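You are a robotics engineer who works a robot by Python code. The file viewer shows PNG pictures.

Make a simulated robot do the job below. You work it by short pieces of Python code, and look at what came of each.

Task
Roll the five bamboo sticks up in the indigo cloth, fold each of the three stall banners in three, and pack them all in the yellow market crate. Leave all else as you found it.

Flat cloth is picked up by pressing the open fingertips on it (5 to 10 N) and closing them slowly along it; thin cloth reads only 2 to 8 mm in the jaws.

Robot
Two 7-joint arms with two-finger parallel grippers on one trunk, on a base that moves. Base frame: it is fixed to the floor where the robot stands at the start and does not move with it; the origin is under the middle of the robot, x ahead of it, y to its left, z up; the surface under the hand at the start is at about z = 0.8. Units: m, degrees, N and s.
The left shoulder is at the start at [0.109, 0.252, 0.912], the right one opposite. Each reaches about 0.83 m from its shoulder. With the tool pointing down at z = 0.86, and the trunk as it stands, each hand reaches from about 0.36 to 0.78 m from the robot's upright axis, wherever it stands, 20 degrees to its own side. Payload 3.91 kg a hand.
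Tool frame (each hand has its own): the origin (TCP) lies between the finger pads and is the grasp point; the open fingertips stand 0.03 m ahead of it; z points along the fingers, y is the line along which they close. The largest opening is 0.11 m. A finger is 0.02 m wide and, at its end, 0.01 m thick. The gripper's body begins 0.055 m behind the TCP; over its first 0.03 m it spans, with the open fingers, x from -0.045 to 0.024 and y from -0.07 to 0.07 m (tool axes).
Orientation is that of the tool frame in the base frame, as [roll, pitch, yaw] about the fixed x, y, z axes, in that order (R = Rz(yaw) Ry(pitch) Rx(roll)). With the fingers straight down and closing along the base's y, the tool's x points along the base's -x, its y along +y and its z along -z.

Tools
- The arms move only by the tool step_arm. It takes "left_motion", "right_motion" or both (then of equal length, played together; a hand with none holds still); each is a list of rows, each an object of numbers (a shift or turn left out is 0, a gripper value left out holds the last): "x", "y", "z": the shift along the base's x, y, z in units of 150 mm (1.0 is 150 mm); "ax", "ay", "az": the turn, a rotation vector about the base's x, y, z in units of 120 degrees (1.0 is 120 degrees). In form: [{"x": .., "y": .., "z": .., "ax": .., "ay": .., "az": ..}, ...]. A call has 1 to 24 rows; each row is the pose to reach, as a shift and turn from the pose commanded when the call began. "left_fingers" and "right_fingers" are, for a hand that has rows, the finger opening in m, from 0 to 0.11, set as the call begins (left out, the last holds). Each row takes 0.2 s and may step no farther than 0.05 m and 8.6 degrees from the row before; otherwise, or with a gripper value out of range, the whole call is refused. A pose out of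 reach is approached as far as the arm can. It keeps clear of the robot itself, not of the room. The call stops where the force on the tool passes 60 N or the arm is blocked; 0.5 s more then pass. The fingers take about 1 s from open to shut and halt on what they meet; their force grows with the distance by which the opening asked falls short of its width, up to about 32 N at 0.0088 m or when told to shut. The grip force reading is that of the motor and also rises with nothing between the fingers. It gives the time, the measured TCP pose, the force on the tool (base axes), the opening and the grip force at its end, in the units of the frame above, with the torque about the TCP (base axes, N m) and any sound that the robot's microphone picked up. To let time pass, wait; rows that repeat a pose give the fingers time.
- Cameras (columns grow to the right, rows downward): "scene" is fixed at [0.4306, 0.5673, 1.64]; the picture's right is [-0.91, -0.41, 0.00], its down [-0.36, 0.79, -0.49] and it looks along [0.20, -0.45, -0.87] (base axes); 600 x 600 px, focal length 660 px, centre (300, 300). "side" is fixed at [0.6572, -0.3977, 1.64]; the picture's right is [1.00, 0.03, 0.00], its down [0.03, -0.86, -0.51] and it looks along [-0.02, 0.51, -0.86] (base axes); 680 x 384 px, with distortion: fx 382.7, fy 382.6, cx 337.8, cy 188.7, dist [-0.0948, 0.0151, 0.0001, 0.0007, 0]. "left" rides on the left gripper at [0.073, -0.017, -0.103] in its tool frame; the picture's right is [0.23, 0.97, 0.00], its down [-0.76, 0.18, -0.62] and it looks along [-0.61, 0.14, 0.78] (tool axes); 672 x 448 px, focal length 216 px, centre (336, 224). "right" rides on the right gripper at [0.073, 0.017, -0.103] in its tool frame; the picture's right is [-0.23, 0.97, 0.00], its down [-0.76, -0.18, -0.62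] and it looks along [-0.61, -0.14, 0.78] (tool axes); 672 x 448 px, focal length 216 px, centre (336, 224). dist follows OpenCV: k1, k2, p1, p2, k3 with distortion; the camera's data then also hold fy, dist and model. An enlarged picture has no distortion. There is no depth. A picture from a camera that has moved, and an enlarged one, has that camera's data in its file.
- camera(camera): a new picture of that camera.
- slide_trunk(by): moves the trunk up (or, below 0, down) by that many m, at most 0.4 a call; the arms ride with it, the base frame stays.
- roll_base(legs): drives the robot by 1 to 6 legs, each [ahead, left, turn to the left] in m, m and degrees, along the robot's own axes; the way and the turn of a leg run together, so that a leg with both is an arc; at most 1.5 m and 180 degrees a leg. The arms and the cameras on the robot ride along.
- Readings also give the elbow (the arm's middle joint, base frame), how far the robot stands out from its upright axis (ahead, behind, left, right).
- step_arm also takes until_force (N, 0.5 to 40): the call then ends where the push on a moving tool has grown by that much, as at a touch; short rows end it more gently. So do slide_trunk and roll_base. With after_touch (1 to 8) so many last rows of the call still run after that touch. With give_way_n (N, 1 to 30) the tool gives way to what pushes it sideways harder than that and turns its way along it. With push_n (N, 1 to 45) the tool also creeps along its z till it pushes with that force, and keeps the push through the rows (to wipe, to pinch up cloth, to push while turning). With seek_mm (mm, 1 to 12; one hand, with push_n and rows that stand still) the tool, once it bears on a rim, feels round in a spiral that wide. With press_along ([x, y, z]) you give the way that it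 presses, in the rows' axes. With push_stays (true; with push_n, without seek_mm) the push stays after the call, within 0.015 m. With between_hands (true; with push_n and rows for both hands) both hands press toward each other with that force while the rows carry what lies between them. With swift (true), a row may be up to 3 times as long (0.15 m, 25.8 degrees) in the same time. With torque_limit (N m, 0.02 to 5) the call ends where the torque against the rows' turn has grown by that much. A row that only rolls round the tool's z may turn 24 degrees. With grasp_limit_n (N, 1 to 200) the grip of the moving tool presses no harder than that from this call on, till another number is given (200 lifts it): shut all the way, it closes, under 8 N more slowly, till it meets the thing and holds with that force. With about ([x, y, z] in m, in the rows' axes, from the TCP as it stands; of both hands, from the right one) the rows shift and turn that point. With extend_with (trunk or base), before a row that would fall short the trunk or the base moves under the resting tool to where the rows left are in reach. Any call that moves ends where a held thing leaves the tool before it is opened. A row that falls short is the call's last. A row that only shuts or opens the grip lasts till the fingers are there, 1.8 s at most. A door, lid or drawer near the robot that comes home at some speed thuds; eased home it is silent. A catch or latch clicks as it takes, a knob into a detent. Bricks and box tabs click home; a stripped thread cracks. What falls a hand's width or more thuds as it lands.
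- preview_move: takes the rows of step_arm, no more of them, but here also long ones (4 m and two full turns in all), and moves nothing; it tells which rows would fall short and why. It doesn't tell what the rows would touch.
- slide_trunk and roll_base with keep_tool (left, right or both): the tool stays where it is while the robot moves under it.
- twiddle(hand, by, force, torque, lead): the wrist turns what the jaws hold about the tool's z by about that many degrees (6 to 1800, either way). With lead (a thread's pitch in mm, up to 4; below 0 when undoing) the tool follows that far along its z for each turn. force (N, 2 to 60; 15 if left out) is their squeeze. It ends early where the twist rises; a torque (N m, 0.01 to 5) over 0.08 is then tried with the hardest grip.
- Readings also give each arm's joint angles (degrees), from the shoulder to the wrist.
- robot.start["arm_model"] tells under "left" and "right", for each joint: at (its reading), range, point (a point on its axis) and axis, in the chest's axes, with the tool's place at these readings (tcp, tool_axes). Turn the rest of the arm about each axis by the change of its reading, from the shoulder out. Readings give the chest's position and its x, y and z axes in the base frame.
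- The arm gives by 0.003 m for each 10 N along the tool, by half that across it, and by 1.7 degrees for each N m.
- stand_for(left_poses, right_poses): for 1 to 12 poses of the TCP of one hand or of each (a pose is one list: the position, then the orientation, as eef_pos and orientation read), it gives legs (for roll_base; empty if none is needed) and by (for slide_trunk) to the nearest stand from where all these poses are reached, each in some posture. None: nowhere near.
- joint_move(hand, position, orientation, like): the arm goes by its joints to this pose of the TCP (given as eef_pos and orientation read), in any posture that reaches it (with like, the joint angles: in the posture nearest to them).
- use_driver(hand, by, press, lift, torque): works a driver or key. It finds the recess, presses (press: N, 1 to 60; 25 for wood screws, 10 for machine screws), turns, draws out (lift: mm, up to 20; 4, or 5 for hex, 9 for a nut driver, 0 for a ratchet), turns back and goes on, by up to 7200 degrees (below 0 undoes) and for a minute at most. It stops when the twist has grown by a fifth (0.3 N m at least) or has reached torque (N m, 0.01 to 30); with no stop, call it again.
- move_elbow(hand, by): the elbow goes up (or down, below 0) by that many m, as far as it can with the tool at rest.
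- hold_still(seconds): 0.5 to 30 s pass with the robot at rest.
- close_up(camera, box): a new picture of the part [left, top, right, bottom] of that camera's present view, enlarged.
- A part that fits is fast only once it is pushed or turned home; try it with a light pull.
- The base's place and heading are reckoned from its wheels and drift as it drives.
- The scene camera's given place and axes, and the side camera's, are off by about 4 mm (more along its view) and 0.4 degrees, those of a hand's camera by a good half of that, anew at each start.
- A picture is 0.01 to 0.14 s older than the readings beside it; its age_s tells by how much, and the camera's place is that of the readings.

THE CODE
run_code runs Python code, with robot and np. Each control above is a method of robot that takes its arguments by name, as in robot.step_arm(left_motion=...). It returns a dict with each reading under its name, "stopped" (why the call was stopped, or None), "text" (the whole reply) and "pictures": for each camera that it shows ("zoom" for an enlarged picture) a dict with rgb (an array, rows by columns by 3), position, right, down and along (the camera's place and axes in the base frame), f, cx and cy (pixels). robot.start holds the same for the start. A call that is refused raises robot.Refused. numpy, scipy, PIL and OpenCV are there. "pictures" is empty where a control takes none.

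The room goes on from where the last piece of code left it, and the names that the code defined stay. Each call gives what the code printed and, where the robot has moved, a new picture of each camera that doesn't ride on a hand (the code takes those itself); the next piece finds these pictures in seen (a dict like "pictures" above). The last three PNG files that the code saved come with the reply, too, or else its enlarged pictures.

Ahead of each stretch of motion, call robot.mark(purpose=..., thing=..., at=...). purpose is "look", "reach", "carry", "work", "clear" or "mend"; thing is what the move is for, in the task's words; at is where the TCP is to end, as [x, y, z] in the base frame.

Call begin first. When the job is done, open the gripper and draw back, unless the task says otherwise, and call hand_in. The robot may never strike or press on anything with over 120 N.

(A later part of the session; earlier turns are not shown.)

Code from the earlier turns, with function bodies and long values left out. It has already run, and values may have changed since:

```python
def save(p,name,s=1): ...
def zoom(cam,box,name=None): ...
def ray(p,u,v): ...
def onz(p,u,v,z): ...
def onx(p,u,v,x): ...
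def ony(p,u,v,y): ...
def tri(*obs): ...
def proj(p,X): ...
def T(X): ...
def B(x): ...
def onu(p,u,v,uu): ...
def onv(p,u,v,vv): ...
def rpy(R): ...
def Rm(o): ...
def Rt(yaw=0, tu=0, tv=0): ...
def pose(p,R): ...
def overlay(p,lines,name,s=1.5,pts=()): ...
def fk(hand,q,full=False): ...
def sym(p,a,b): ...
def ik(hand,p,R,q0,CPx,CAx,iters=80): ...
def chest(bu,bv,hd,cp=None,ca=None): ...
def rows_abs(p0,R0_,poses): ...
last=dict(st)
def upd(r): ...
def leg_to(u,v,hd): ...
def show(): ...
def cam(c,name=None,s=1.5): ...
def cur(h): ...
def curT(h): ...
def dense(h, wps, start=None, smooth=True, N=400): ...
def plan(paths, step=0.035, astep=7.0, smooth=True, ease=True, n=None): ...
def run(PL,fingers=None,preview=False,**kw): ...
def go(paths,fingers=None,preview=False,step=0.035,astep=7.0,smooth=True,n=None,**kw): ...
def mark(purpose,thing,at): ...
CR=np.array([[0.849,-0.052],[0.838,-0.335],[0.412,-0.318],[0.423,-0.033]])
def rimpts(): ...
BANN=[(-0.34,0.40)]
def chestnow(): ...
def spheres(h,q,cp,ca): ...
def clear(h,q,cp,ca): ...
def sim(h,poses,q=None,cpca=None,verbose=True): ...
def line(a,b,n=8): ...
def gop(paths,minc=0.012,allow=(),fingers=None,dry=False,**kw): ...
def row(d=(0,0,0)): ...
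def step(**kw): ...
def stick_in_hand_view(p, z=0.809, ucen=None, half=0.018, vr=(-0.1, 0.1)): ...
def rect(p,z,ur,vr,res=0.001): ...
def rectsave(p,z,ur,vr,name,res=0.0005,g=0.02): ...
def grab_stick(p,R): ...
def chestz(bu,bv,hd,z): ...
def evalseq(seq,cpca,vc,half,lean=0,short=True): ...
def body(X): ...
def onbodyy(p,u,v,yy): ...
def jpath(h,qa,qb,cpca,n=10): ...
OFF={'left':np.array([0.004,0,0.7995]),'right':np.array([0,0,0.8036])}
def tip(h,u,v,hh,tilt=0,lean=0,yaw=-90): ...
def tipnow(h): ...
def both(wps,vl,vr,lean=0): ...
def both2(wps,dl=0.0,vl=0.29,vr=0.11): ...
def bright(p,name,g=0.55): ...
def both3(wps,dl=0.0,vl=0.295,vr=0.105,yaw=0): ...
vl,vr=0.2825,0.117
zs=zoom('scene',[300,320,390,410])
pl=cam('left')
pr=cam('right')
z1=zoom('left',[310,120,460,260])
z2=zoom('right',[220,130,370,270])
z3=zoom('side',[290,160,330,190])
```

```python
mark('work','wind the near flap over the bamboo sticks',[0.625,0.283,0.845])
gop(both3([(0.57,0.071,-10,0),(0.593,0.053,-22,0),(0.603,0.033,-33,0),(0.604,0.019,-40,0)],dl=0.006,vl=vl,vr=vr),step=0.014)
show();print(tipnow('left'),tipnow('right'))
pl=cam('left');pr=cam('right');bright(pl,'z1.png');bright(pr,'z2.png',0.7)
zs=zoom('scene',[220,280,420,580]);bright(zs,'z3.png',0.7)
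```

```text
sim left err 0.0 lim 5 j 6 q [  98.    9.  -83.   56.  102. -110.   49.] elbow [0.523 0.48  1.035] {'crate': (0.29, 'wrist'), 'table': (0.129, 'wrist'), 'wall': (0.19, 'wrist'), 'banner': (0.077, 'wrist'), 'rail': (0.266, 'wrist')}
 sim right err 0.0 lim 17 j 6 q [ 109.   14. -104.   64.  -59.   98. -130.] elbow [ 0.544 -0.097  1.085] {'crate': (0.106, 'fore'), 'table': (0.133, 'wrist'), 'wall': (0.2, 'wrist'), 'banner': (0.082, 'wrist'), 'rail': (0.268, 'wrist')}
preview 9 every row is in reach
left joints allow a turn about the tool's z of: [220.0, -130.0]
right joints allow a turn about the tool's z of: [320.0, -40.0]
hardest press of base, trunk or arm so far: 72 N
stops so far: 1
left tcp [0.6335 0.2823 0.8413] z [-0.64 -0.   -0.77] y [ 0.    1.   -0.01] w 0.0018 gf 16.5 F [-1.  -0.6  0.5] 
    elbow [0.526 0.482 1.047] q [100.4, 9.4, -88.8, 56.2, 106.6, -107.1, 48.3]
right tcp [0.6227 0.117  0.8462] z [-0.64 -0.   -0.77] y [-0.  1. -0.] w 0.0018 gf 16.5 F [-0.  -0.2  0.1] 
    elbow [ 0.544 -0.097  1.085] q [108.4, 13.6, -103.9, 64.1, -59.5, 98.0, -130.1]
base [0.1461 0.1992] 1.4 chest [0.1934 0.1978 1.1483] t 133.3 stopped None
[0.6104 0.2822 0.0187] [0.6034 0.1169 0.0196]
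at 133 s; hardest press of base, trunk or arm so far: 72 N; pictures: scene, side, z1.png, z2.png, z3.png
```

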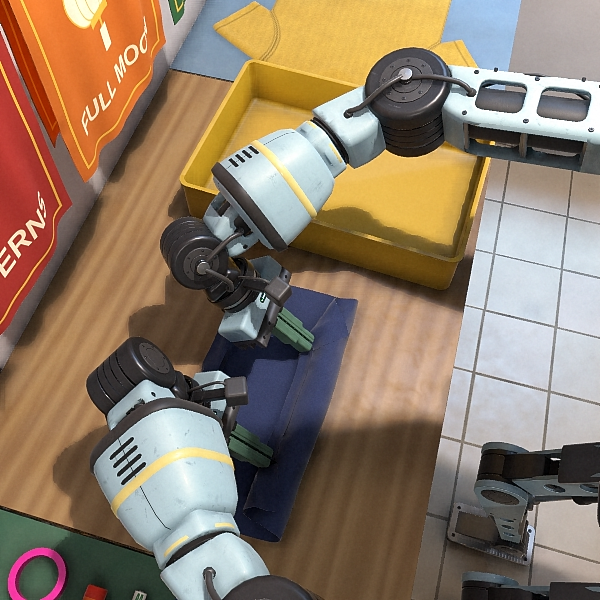

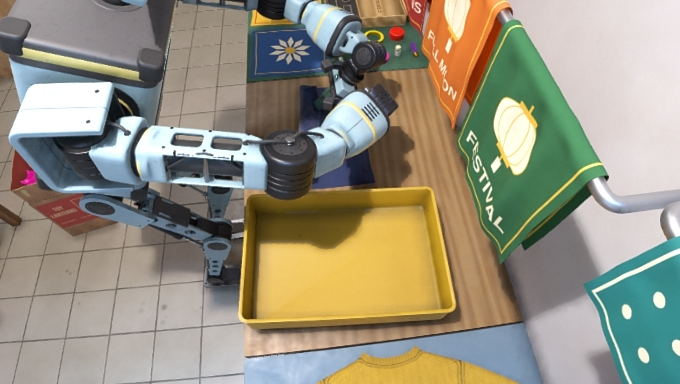

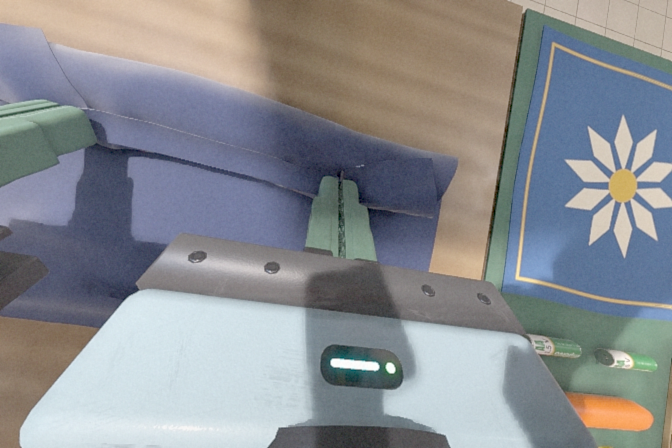

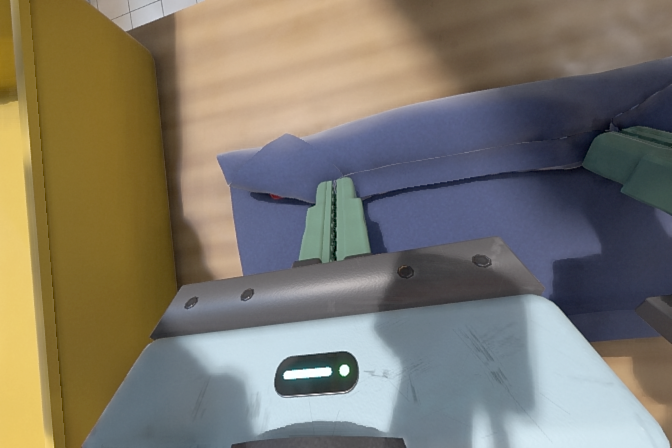

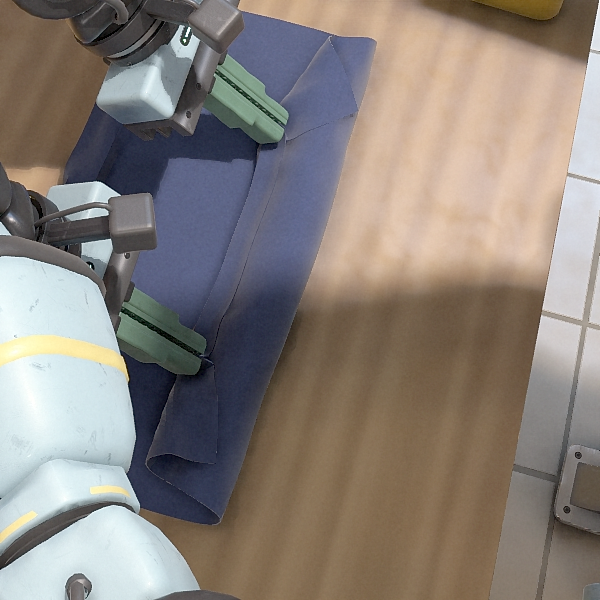

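```python
mark('clear','near flap of the indigo cloth',[0.68,0.30,0.87])
ds=(0.006,0.013)
step(left_motion=[row([0,d,-0.001]) for d in ds],right_motion=[row([0,-d,-0.001]) for d in ds],left_fingers=0.034,right_fingers=0.034)
gop(both3([(0.625,0.04,-32,-10),(0.665,0.058,-12,-45)],dl=0.005,vl=0.298,vr=0.102),astep=8.3)
show();print(tipnow('left'),tipnow('right'))
pl=cam('left');pr=cam('right');bright(pl,'z1.png');bright(pr,'z2.png',0.7)
zs=zoom('scene',[220,280,420,580]);bright(zs,'z3.png',0.7)
```

```text
sim left err 0.0002 lim 8 j 6 q [107.  19. -87.  77.  91. -95.  12.] elbow [0.525 0.537 1.087] {'crate': (0.308, 'wrist'), 'table': (0.144, 'wrist'), 'wall': (0.191, 'wrist'), 'banner': (0.047, 'wrist'), 'rail': (0.234, 'wrist')}
 sim right err 0.0 lim 18 j 6 q [ 122.   21. -110.   82.  -71.   79.  -77.] elbow [ 0.539 -0.14   1.161] {'crate': (0.113, 'fore'), 'table': (0.148, 'wrist'), 'wall': (0.2, 'wrist'), 'banner': (0.053, 'wrist'), 'rail': (0.235, 'wrist')}
preview 8 every row is in reach
left joints allow a turn about the tool's z of: [180.0, -160.0]
right joints allow a turn about the tool's z of: [260.0, -90.0]
hardest press of base, trunk or arm so far: 72 N
stops so far: 1
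left tcp [0.6812 0.2974 0.8872] z [-0.21  0.   -0.98] y [ 0.69  0.71 -0.14] w 0.0339 gf 0.1 F [-0.5 -0.3  0.2] 
    elbow [0.526 0.535 1.087] q [107.1, 18.7, -86.5, 76.3, 91.0, -95.2, 11.6]
right tcp [0.671  0.1023 0.8907] z [-0.21  0.   -0.98] y [ 0.69  0.71 -0.15] w 0.0339 gf 0.1 F [-0.1 -0.1  0.2] 
    elbow [ 0.539 -0.139  1.162] q [122.6, 20.9, -110.1, 82.3, -70.9, 79.3, -77.5]
base [0.1461 0.1992] 1.4 chest [0.1939 0.1981 1.1475] t 136.5 stopped None
[0.6709 0.2975 0.0584] [0.6646 0.1024 0.0578]
at 137 s; hardest press of base, trunk or arm so far: 72 N; pictures: scene, side, z1.png, z2.png, z3.png
```

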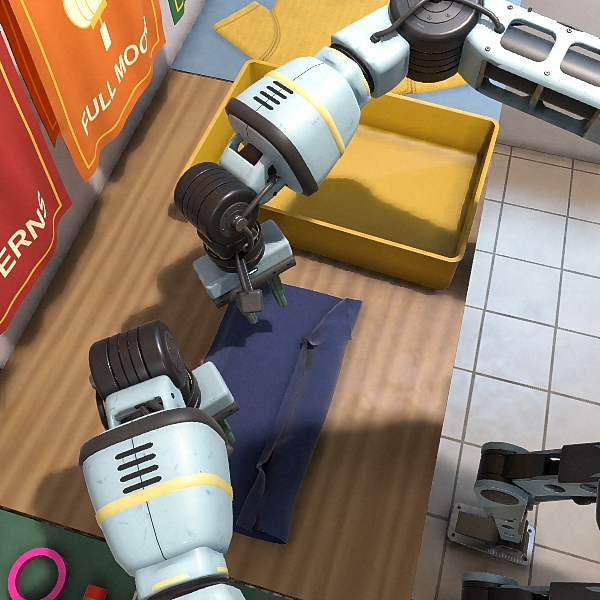

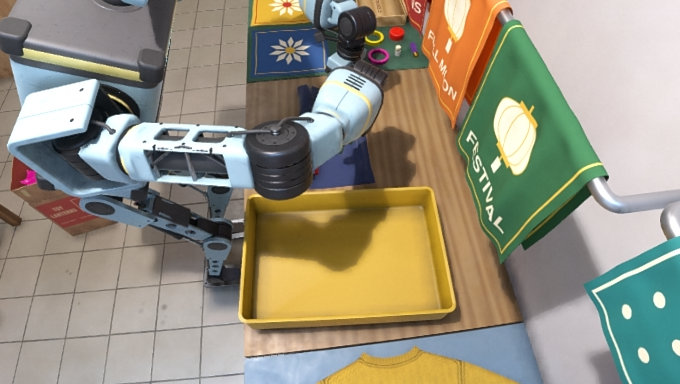

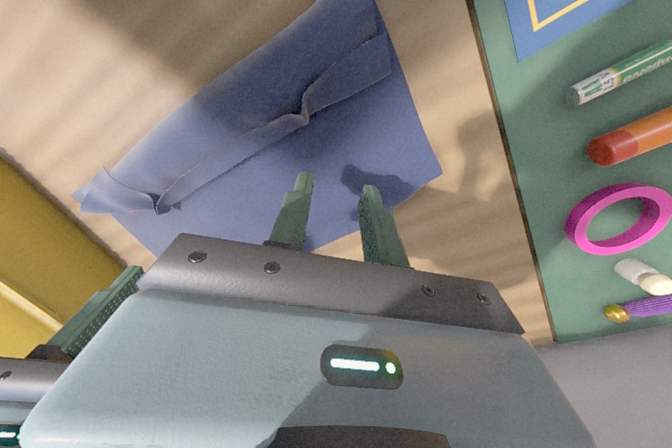

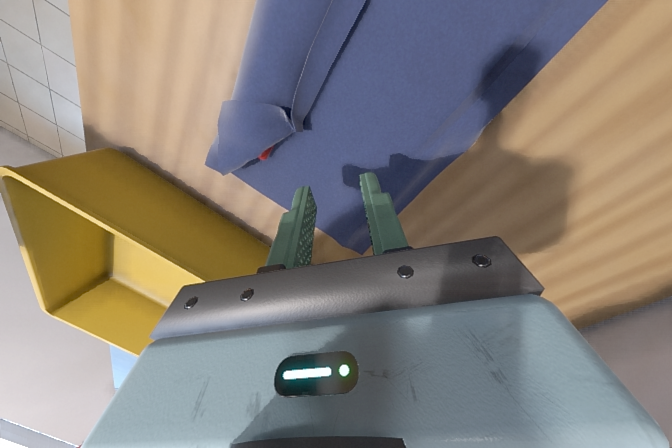

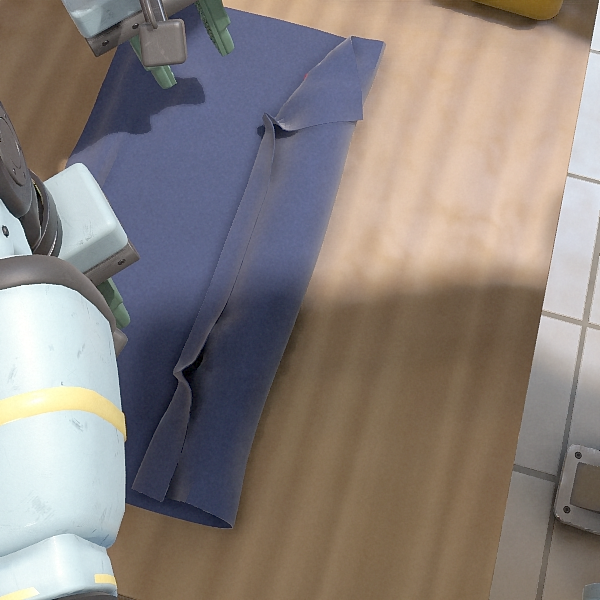

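```python
mark('reach','far edge of the indigo cloth',[0.705,0.29,0.835])
gop(both3([(0.695,0.04,-3,-78),(0.704,0.02,0,-90)],dl=0.002,vl=0.295,vr=0.105),astep=8.3)
show();print(tipnow('left'),tipnow('right'))
pl=cam('left');pr=cam('right')
rectsave(pl,0.801,(0.52,0.78),(0.2,0.42),'z1.png',res=0.0004)
rectsave(pr,0.805,(0.52,0.78),(0.0,0.22),'z2.png',res=0.0004)
bright(pr,'z3.png',0.7)
```

```text
sim left err 0.0002 lim 20 j 6 q [105.  19. -90.  78.  80. -84. -32.] elbow [0.523 0.538 1.076] {'crate': (0.319, 'wrist'), 'table': (0.133, 'cam'), 'wall': (0.225, 'wrist'), 'banner': (0.058, 'wrist'), 'rail': (0.234, 'wrist')}
 sim right err 0.0002 lim 30 j 3 q [ 123.   19. -117.   83.  -80.   66.  -29.] elbow [ 0.542 -0.129  1.162] {'crate': (0.153, 'fore'), 'table': (0.137, 'cam'), 'wall': (0.234, 'wrist'), 'banner': (0.066, 'wrist'), 'rail': (0.235, 'fore')}
preview 7 every row is in reach
left joints allow a turn about the tool's z of: [140.0, -220.0]
right joints allow a turn about the tool's z of: [210.0, -140.0]
hardest press of base, trunk or arm so far: 72 N
stops so far: 1
left tcp [0.7098 0.2959 0.8489] z [-0.01  0.   -1.  ] y [ 1.   -0.   -0.01] w 0.0339 gf 0.0 F [-0.1  0.   0.4] 
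    elbow [0.523 0.538 1.076] q [105.5, 19.2, -90.2, 77.6, 80.8, -84.2, -32.3]
right tcp [0.7043 0.105  0.8533] z [ 0. -0. -1.] y [ 1. -0.  0.] w 0.0339 gf 0.0 F [-0.1 -0.6  0.2] 
    elbow [ 0.542 -0.129  1.162] q [123.3, 18.8, -117.3, 82.6, -79.8, 66.2, -28.5]
base [0.1461 0.1992] 1.4 chest [0.1939 0.1982 1.1473] t 138.3 stopped None
[0.7056 0.2959 0.0194] [0.7043 0.105  0.0197]
at 138 s; hardest press of base, trunk or arm so far: 72 N; pictures: scene, side, z1.png, z2.png, z3.png
```

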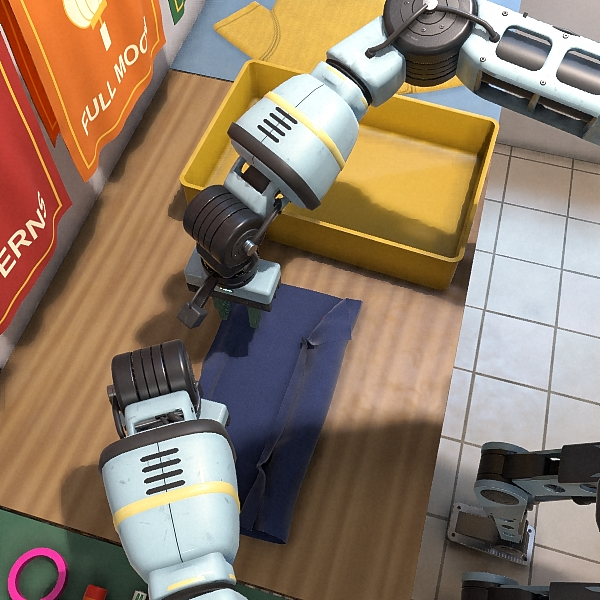

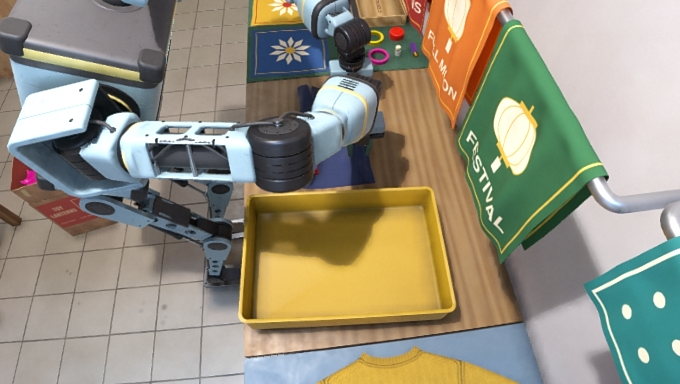

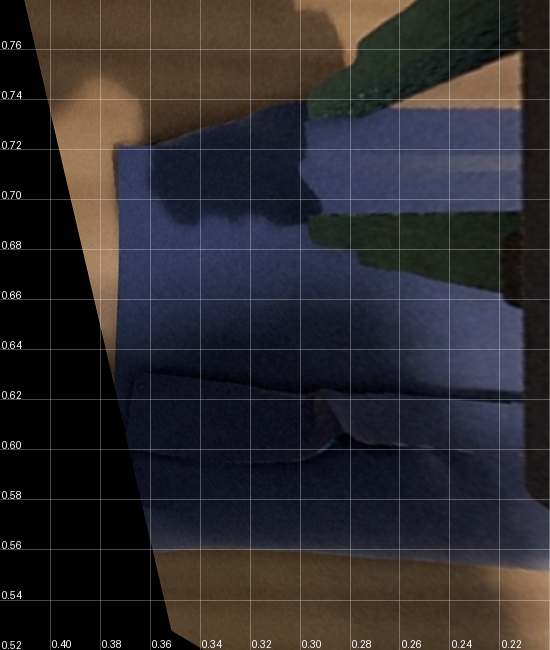

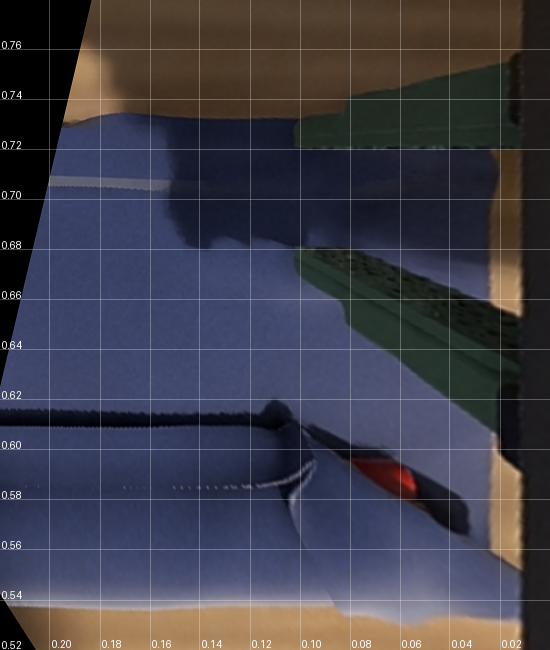

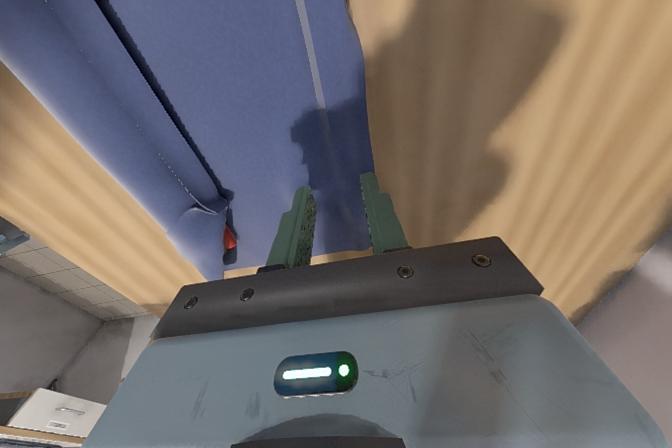

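```python
mark('work','pinch the far edge of the indigo cloth',[0.70,0.29,0.83])
vl,vr=0.292,0.105
gop(both3([(0.708,0.0025,0,-90)],dl=0.001,vl=vl,vr=vr),n=2)
r=step(left_motion=[row()]*4,right_motion=[row()]*4,push_n=6)
print(last['left_force'],last['right_force'])
if last['left_force'][2]>4 and last['right_force'][2]>4:
    rw=[row([-d,0,0]) for d in(0.003,0.006,0.009,0.012,0.013,0.013)]
    r=step(left_motion=rw,right_motion=rw,push_n=6,left_fingers=0.0,right_fingers=0.0,grasp_limit_n=15)
show();print(tipnow('left'),tipnow('right'))
pl=cam('left');pr=cam('right');bright(pl,'z1.png');bright(pr,'z2.png',0.7)
```

```text
sim left err 0.0001 lim 32 j 6 q [104.  18. -91.  75.  80. -82. -33.] elbow [0.523 0.531 1.067] {'crate': (0.309, 'wrist'), 'table': (0.115, 'cam'), 'wall': (0.232, 'wrist'), 'banner': (0.085, 'wrist'), 'rail': (0.277, 'wrist')}
 sim right err 0.0001 lim 29 j 3 q [ 121.   18. -118.   80.  -80.   65.  -30.] elbow [ 0.543 -0.124  1.151] {'crate': (0.14, 'fore'), 'table': (0.119, 'cam'), 'wall': (0.237, 'wrist'), 'banner': (0.087, 'wrist'), 'rail': (0.265, 'fore')}
preview 2 every row is in reach
left joints allow a turn about the tool's z of: [140.0, -210.0]
right joints allow a turn about the tool's z of: [210.0, -140.0]
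hardest press of base, trunk or arm so far: 72 N
stops so far: 1
[-0.7, 0.8, 5.0] [-0.8, -1.7, 9.1]
left tcp [0.7002 0.2909 0.8309] z [ 0.01 -0.   -1.  ] y [ 1.   -0.    0.01] w 0.0018 gf 32.3 F [ 0.7 -0.3  7.1] 
    elbow [0.52  0.538 1.064] q [103.5, 19.3, -90.6, 79.2, 78.5, -82.7, -30.6]
right tcp [0.6952 0.1055 0.8322] z [ 0.01  0.01 -1.  ] y [1.   0.   0.01] w 0.0018 gf 16.2 F [ 1.3 -0.4  6.1] 
    elbow [ 0.542 -0.131  1.151] q [121.3, 19.1, -118.0, 83.8, -82.1, 63.9, -27.0]
base [0.1461 0.1991] 1.4 chest [0.1932 0.1979 1.1473] t 142.0 stopped None
[0.6963 0.2909 0.0014] [ 0.6953  0.1057 -0.0014]
at 142 s; hardest press of base, trunk or arm so far: 72 N; pictures: scene, side, z1.png, z2.png
```

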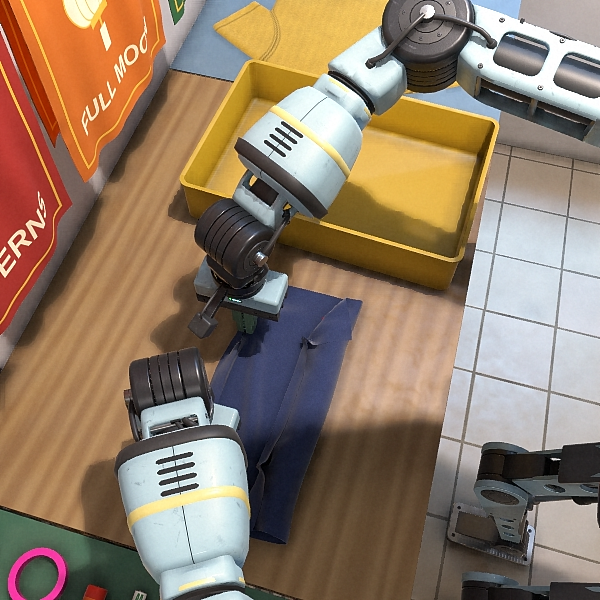

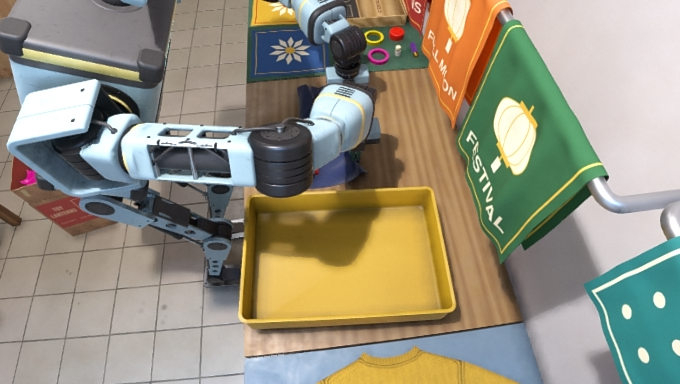

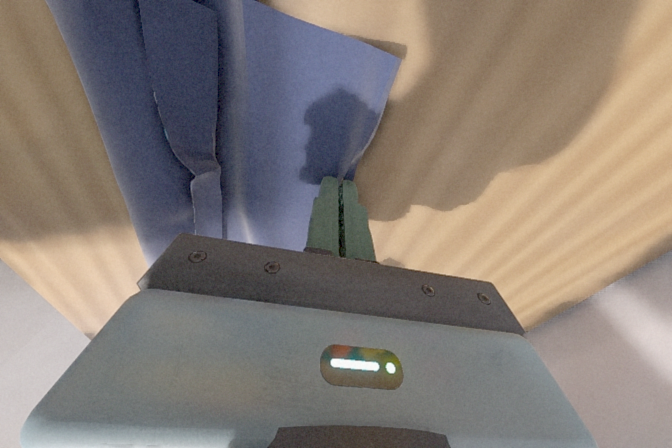

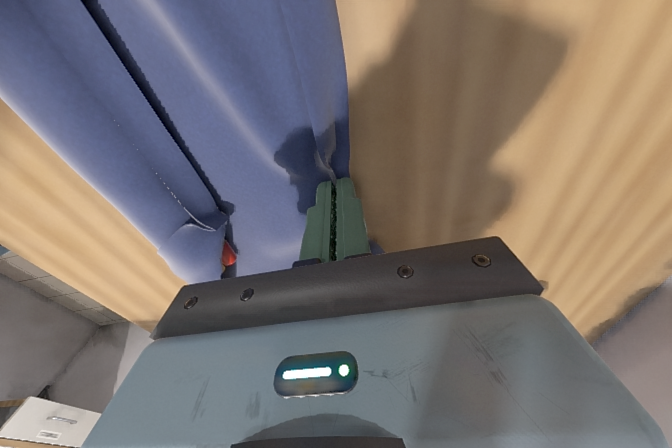

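```python
mark('work','wind the indigo cloth round the bamboo sticks',[0.51,0.29,0.84])
gop(both3([(0.688,0.032,0,-90),(0.66,0.07,3,-90),(0.62,0.092,8,-90),(0.575,0.088,14,-90),(0.537,0.06,21,-90),(0.522,0.03,27,-90),(0.519,0.016,30,-90)],dl=0.006,vl=0.291,vr=0.1057),step=0.022)
show();print(tipnow('left'),tipnow('right'))
pl=cam('left');pr=cam('right');bright(pl,'z1.png');bright(pr,'z2.png',0.7)
zs=zoom('scene',[220,280,420,580]);bright(zs,'z3.png',0.7)
```

```text
sim left err 0.0001 lim 8 j 4 q [ 101.   28. -106.  136.   36.  -95.   20.] elbow [0.498 0.586 1.05 ] {'crate': (0.29, 'wrist'), 'table': (0.102, 'cam'), 'wall': (0.246, 'wrist'), 'banner': (0.086, 'wrist'), 'rail': (0.253, 'wrist')}
 sim right err 0.0 lim 5 j 4 q [ 128.   15. -130.  139. -136.   79.   46.] elbow [ 0.542 -0.114  1.182] {'crate': (0.13, 'fore'), 'table': (0.123, 'cam'), 'wall': (0.252, 'wrist'), 'banner': (0.094, 'wrist'), 'rail': (0.252, 'fore')}
preview 14 every row is in reach
left joints allow a turn about the tool's z of: [240.0, -240.0]
right joints allow a turn about the tool's z of: [180.0, -240.0]
hardest press of base, trunk or arm so far: 72 N
stops so far: 1
left tcp [0.5139 0.2921 0.838 ] z [ 0.5  -0.   -0.87] y [ 0.87 -0.    0.5 ] w 0.0018 gf 16.1 F [1.3 0.1 0.9] 
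    elbow [0.497 0.588 1.047] q [100.7, 28.1, -105.9, 135.7, 35.5, -94.6, 19.9]
right tcp [0.5031 0.1043 0.8433] z [ 0.5  -0.   -0.87] y [ 0.87 -0.    0.5 ] w 0.0018 gf 16.4 F [-0.1 -0.3  0.2] 
    elbow [ 0.543 -0.116  1.176] q [126.5, 15.9, -129.6, 139.0, -136.7, 79.5, 46.1]
base [0.1461 0.1992] 1.4 chest [0.1938 0.1979 1.1475] t 145.6 stopped None
[0.5248 0.2921 0.0124] [0.518  0.1042 0.0137]
at 146 s; hardest press of base, trunk or arm so far: 72 N; pictures: scene, side, z1.png, z2.png, z3.png
```

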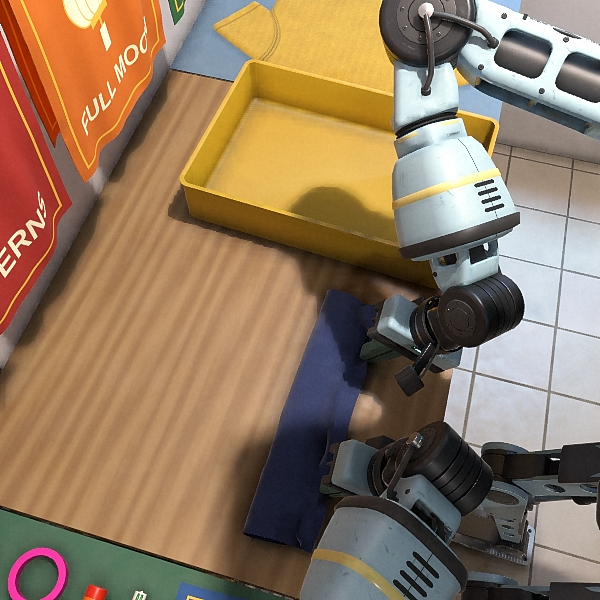

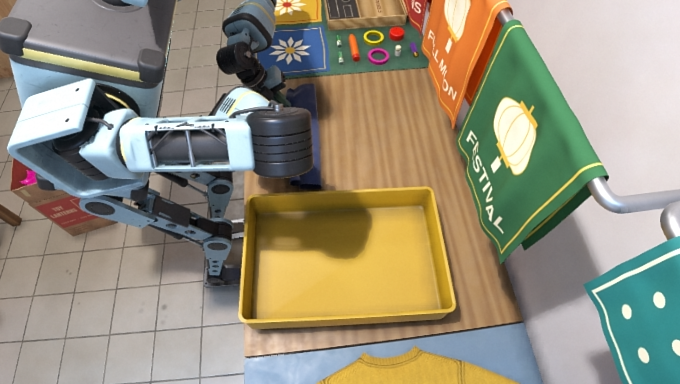

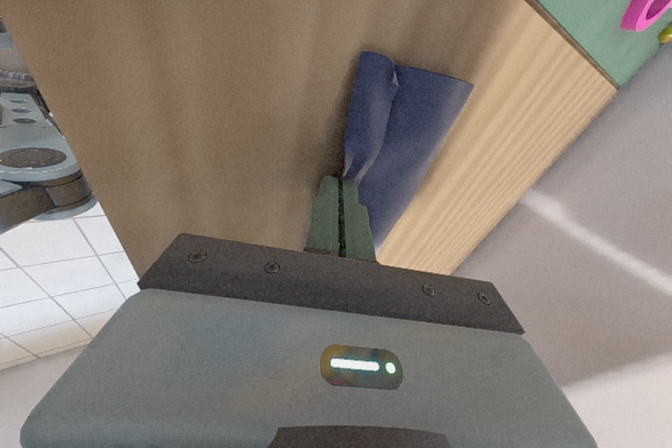

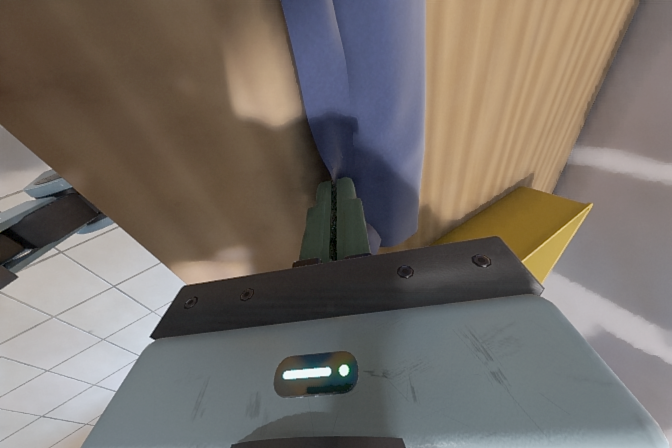

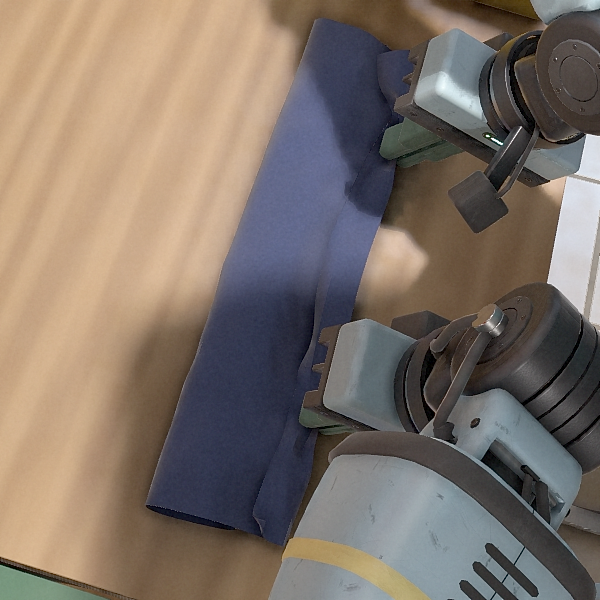

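```python
mark('clear','end of the indigo cloth',[0.495,0.29,0.87])
step(left_motion=[row()],right_motion=[row()],left_fingers=0.018,right_fingers=0.018)
gop(both3([(0.507,0.036,26,-90)],dl=0.006,vl=0.291,vr=0.1057),n=2)
mark('reach','rolled-up bamboo sticks',[0.572,0.198,0.875])
gop({'left':[tip('left',0.515,0.38,0.10,24),tip('left',0.52,0.47,0.16,25)],'right':[tip('right',0.535,0.15,0.065,12),tip('right',0.57,0.198,0.05,0)]},fingers={'right':0.085,'left':0.04},step=0.035)
show();print(tipnow('left'),tipnow('right'))
pr=cam('right');bright(pr,'z1.png',0.7)
rectsave(pr,0.812,(0.48,0.66),(0.0,0.34),'z2.png',res=0.0004)
zs=zoom('scene',[220,280,420,580]);bright(zs,'z3.png',0.7)
```

```text
sim left err 0.0 lim 6 j 4 q [ 103.   28. -102.  138.   44.  -96.   20.] elbow [0.501 0.588 1.059] {'crate': (0.296, 'wrist'), 'table': (0.113, 'cam'), 'wall': (0.432, 'elbow'), 'banner': (0.31, 'fore'), 'rail': (0.405, 'elbow')}
 sim right err 0.0 lim 3 j 4 q [ 130.   18. -126.  141. -129.   77.   43.] elbow [ 0.538 -0.125  1.197] {'crate': (0.139, 'fore'), 'table': (0.133, 'cam'), 'wall': (0.392, 'elbow'), 'banner': (0.219, 'elbow'), 'rail': (0.27, 'elbow')}
preview 2 every row is in reach
left joints allow a turn about the tool's z of: [240.0, -180.0]
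right joints allow a turn about the tool's z of: [170.0, -240.0]
hardest press of base, trunk or arm so far: 72 N
stops so far: 1
 sim left err 0.05 lim 1 j 4 q [120.  73. -88. 143.  71. -86. -14.] elbow [0.326 0.762 1.147] {'crate': (0.319, 'wrist'), 'table': (0.138, 'cam'), 'wall': (0.439, 'elbow'), 'banner': (0.307, 'wrist'), 'rail': (0.369, 'wrist')}
 sim right err 0.0 lim 5 j 4 q [ 128.   12. -113.  105.  -84.   67.    1.] elbow [ 0.545 -0.086  1.191] {'crate': (0.163, 'fore'), 'table': (0.155, 'cam'), 'wall': (0.375, 'wrist'), 'banner': (0.203, 'fore'), 'rail': (0.263, 'elbow')}
preview 8 left hand would fall short: row 3, 4, 5, 6, 7, 8 (row 3: joint 4 at its end (1 is at the shoulder); short by 0.021 m and 0.0 degrees; the last pose is in reach with the trunk moved by 0.1 m; with extend_with the robot looks for a place from which the rows are in reach)
Traceback (most recent call last):
  File "code77", line 6, in <module>
    gop({'left':[tip('left',0.515,0.38,0.10,24),tip('left',0.52,0.47,0.16,25)],'right':[tip('right',0.535,0.15,0.065,12),tip('right',0.57,0.198,0.05,0)]},fingers={'right':0.085,'left':0.04},step=0.035)
    ~~~^^^^^^^^^^^^^^^^^^^^^^^^^^^^^^^^^^^^^^^^^^^^^^^^^^^^^^^^^^^^^^^^^^^^^^^^^^^^^^^^^^^^^^^^^^^^^^^^^^^^^^^^^^^^^^^^^^^^^^^^^^^^^^^^^^^^^^^^^^^^^^^^^^^^^^^^^^^^^^^^^^^^^^^^^^^^^^^^^^^^^^^^^^^^^^^^^^
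  File "code22", line 11, in gop
    if 'every row is in reach' not in r['text']: raise RuntimeError('not in reach')
                                                 ^^^^^^^^^^^^^^^^^^^^^^^^^^^^^^^^^^
RuntimeError: not in reach
at 147 s; hardest press of base, trunk or arm so far: 72 N; pictures: scene, side
```

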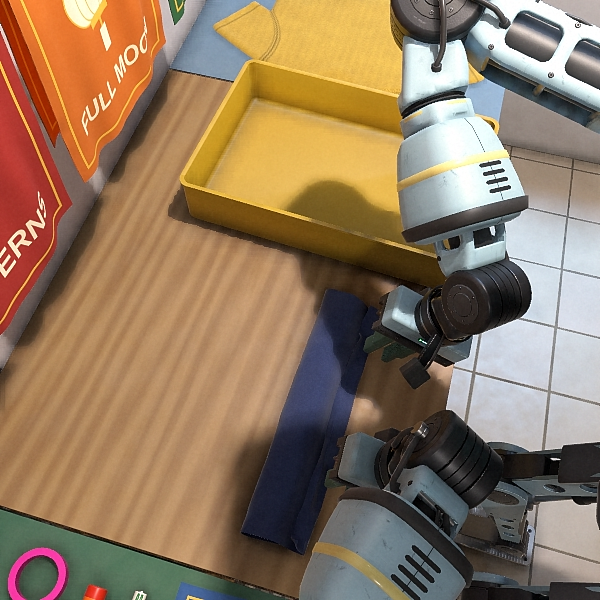

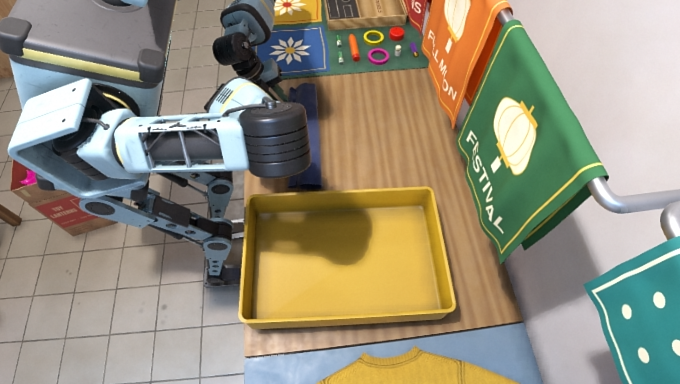

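```python
mark('reach','rolled-up bamboo sticks',[0.572,0.198,0.875])
gop({'left':[tip('left',0.57,0.38,0.10,27),tip('left',0.67,0.45,0.17,45)],'right':[tip('right',0.53,0.135,0.065,14),tip('right',0.57,0.198,0.05,0)]},fingers={'right':0.085,'left':0.04},step=0.04)
show();print(tipnow('left'),tipnow('right'))
pr=cam('right');bright(pr,'z1.png',0.7)
rectsave(pr,0.812,(0.48,0.66),(0.0,0.34),'z2.png',res=0.0004)
zs=zoom('scene',[220,280,420,580]);bright(zs,'z3.png',0.7)
```

```text
sim left err 0.0 lim 3 j 4 q [117.  61. -93. 133.  44. -75. -12.] elbow [0.389 0.73  1.138] {'crate': (0.321, 'wrist'), 'table': (0.138, 'cam'), 'wall': (0.414, 'cam'), 'banner': (0.258, 'wrist'), 'rail': (0.335, 'wrist')}
 sim right err 0.0 lim 4 j 4 q [ 128.   11. -114.  105.  -84.   67.    1.] elbow [ 0.545 -0.086  1.192] {'crate': (0.161, 'fore'), 'table': (0.155, 'cam'), 'wall': (0.375, 'wrist'), 'banner': (0.203, 'fore'), 'rail': (0.264, 'elbow')}
preview 8 every row is in reach
left joints allow a turn about the tool's z of: [180.0, -280.0]
right joints allow a turn about the tool's z of: [190.0, -170.0]
hardest press of base, trunk or arm so far: 72 N
stops so far: 1
left tcp [0.6535 0.4506 0.9908] z [ 0.7   0.   -0.71] y [0.71 0.   0.7 ] w 0.0399 gf 0.1 F [1.9 0.2 0.5] 
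    elbow [0.39  0.73  1.135] q [115.6, 60.6, -91.7, 132.5, 44.5, -75.7, -12.6]
right tcp [0.5698 0.1987 0.8841] z [ 0.  0. -1.] y [ 1. -0.  0.] w 0.0852 gf 0.1 F [-0.2 -0.3  0.1] 
    elbow [ 0.545 -0.087  1.19 ] q [127.4, 11.6, -113.1, 104.8, -84.4, 67.1, 1.0]
base [0.1461 0.1992] 1.4 chest [0.1938 0.198  1.1482] t 149.3 stopped None
[0.6707 0.4507 0.17  ] [0.5698 0.1988 0.0505]
at 149 s; hardest press of base, trunk or arm so far: 72 N; pictures: scene, side, z1.png, z2.png, z3.png
```

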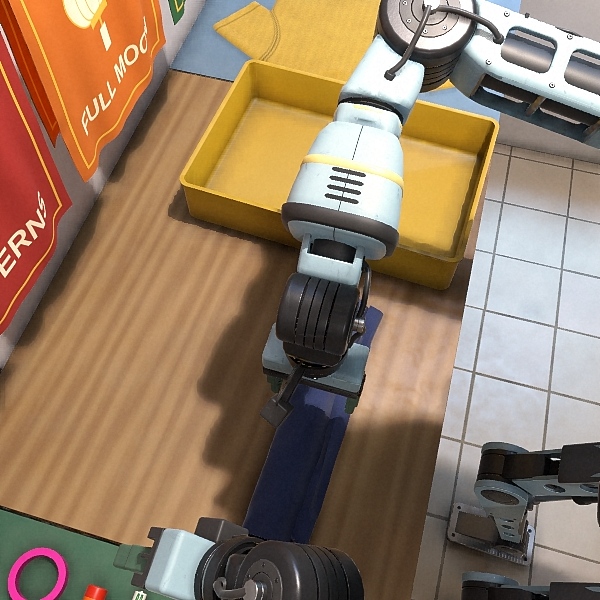

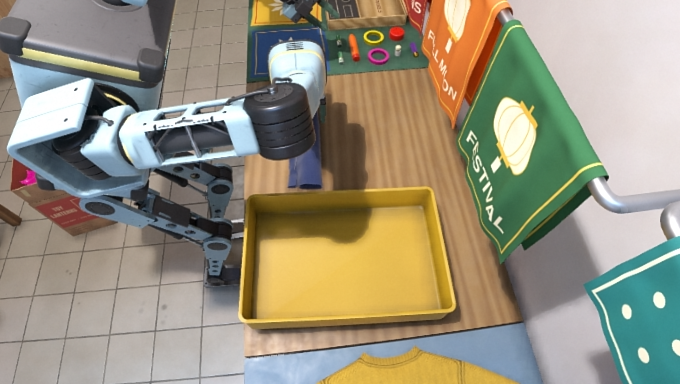

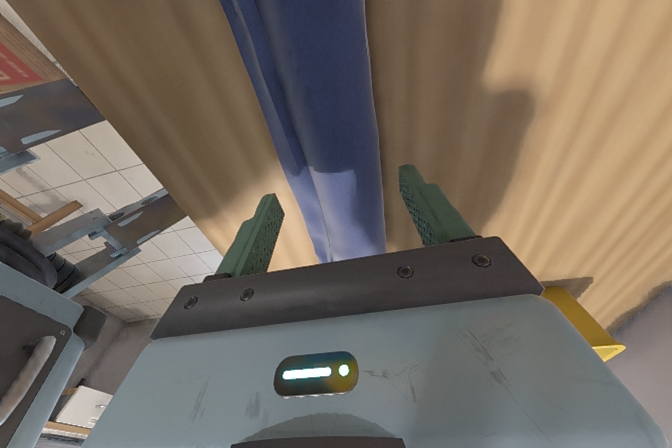

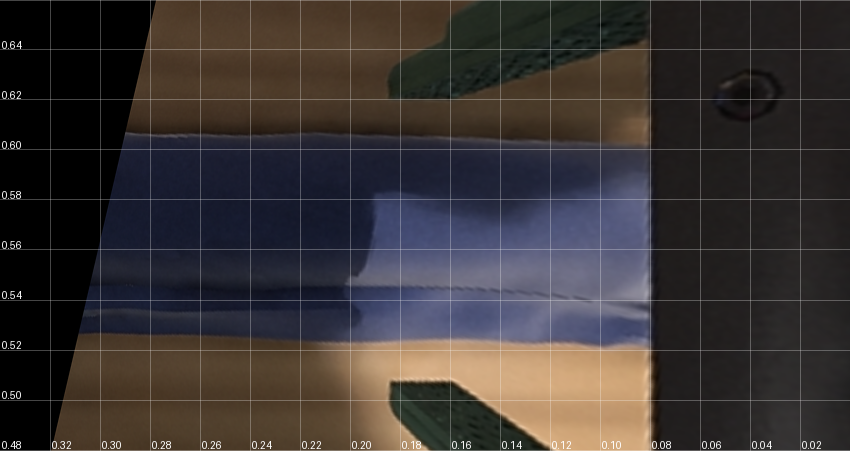

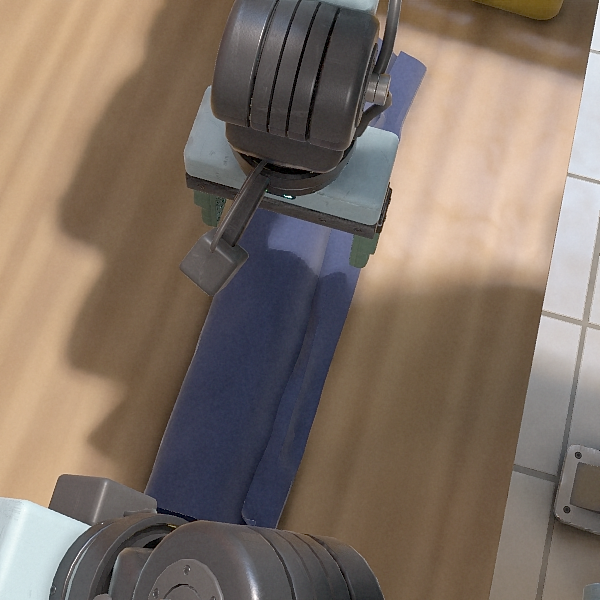

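```python
import inspect
print(OFF); print(BANN); print(CR)
show()
ps=cam('scene','scene.png'); pd=cam('side','side.png'); pr=cam('right','right.png')
```

```text
{'left': array([0.004 , 0.    , 0.7995]), 'right': array([0.    , 0.    , 0.8036])}
[(-0.34, 0.4)]
[[ 0.849 -0.052]
 [ 0.838 -0.335]
 [ 0.412 -0.318]
 [ 0.423 -0.033]]
left tcp [0.6535 0.4506 0.9908] z [ 0.7   0.   -0.71] y [0.71 0.   0.7 ] w 0.0399 gf 0.1 F [1.9 0.2 0.5] 
    elbow [0.39  0.73  1.135] q [115.6, 60.6, -91.7, 132.5, 44.5, -75.7, -12.6]
right tcp [0.5698 0.1987 0.8841] z [ 0.  0. -1.] y [ 1. -0.  0.] w 0.0852 gf 0.1 F [-0.2 -0.3  0.1] 
    elbow [ 0.545 -0.087  1.19 ] q [127.4, 11.6, -113.1, 104.8, -84.4, 67.1, 1.0]
base [0.1461 0.1992] 1.4 chest [0.1938 0.198  1.1482] t 149.3 stopped None
at 149 s; hardest press of base, trunk or arm so far: 72 N; pictures: scene.png, side.png, right.png
```

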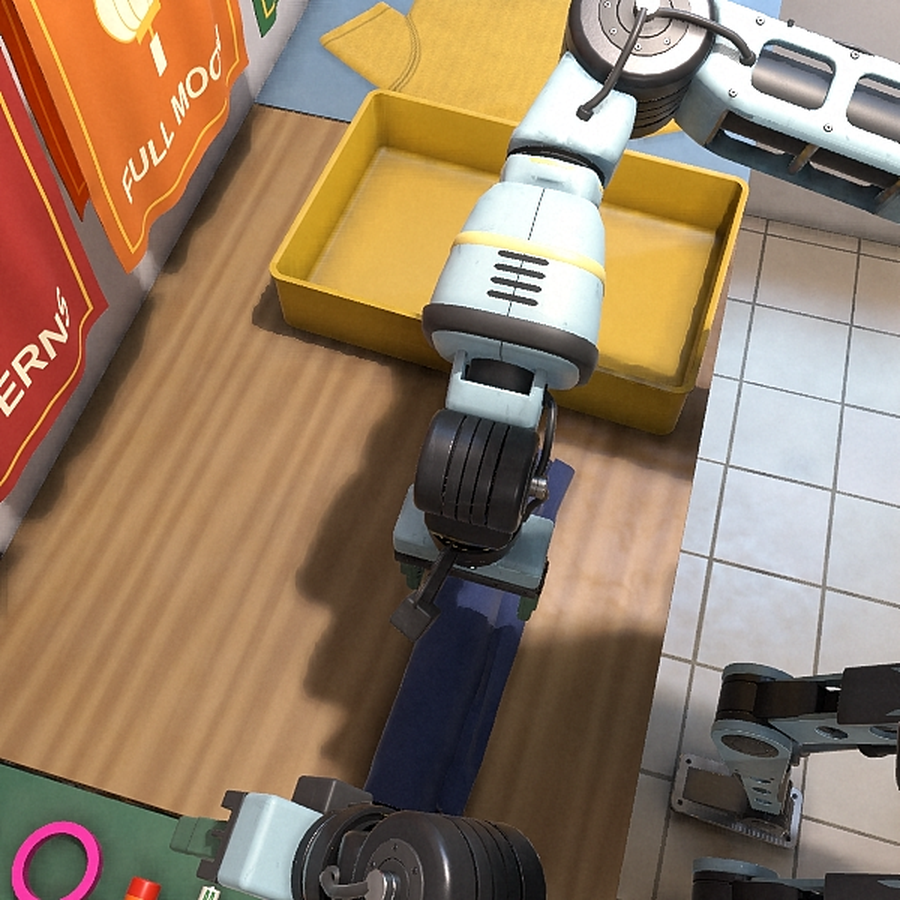

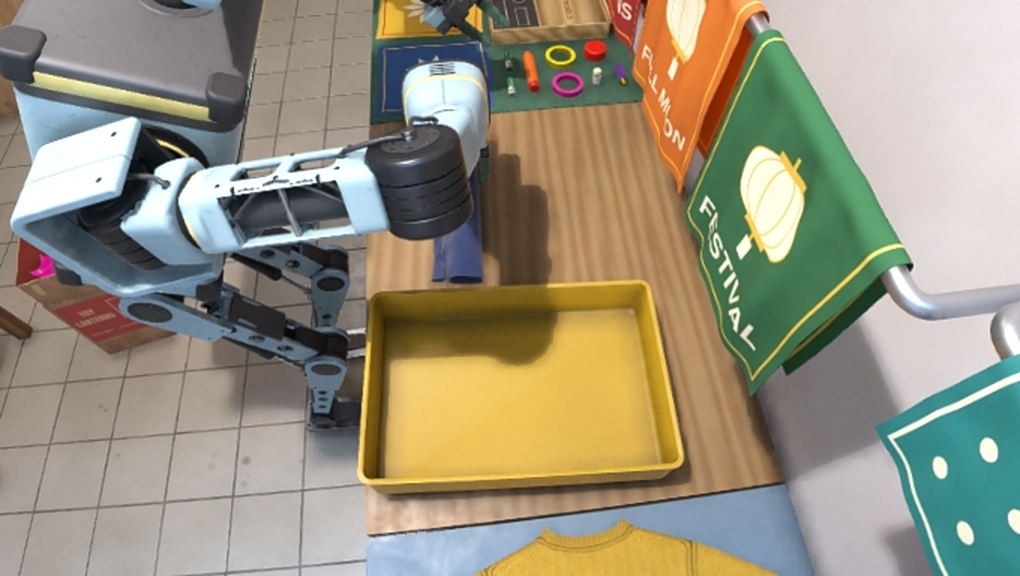

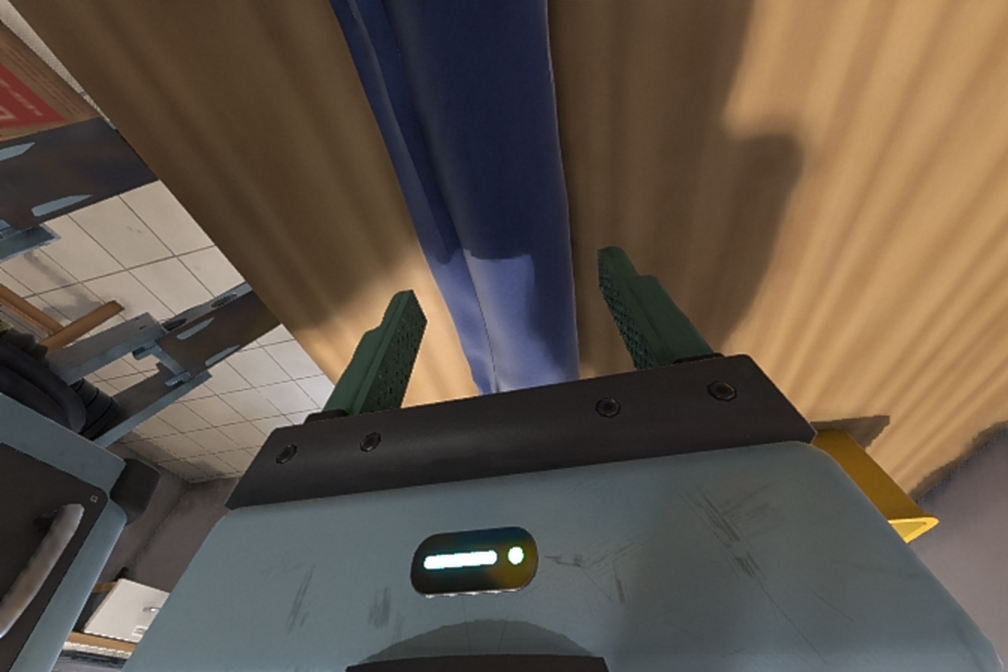

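```python
rectsave(pr,0.812,(0.48,0.68),(0.10,0.40),'r1.png',res=0.0004)
z=zoom('side',(270,120,350,200),'z1.png')
cp=chestnow()
a=tip('right',0.568,0.199,0.003)
W=[a,tip('right',0.568,0.199,0.06),tip('right',0.585,0.13,0.135,0,0,-70),tip('right',0.62,-0.05,0.15,0,0,-25),tip('right',0.635,-0.17,0.11,0,0,-2.6),tip('right',0.635,-0.205,0.05,0,0,-2.6),tip('right',0.632,-0.262,0.008,0,0,-2.6)]
r=gop({'right':W},dry=True)
```

```text
sim right err 0.0 lim 20 j 7 q [ 123.   71. -117.   95.  -90.   69. -152.] elbow [ 0.359 -0.356  1.141] {'crate': (0.084, 'cam'), 'table': (0.125, 'cam'), 'wall': (0.31, 'wrist'), 'banner': (0.137, 'wrist'), 'rail': (0.221, 'wrist')}
preview 22 every row is in reach
at 149 s; hardest press of base, trunk or arm so far: 72 N; pictures: scene, side, r1.png, z1.png
```

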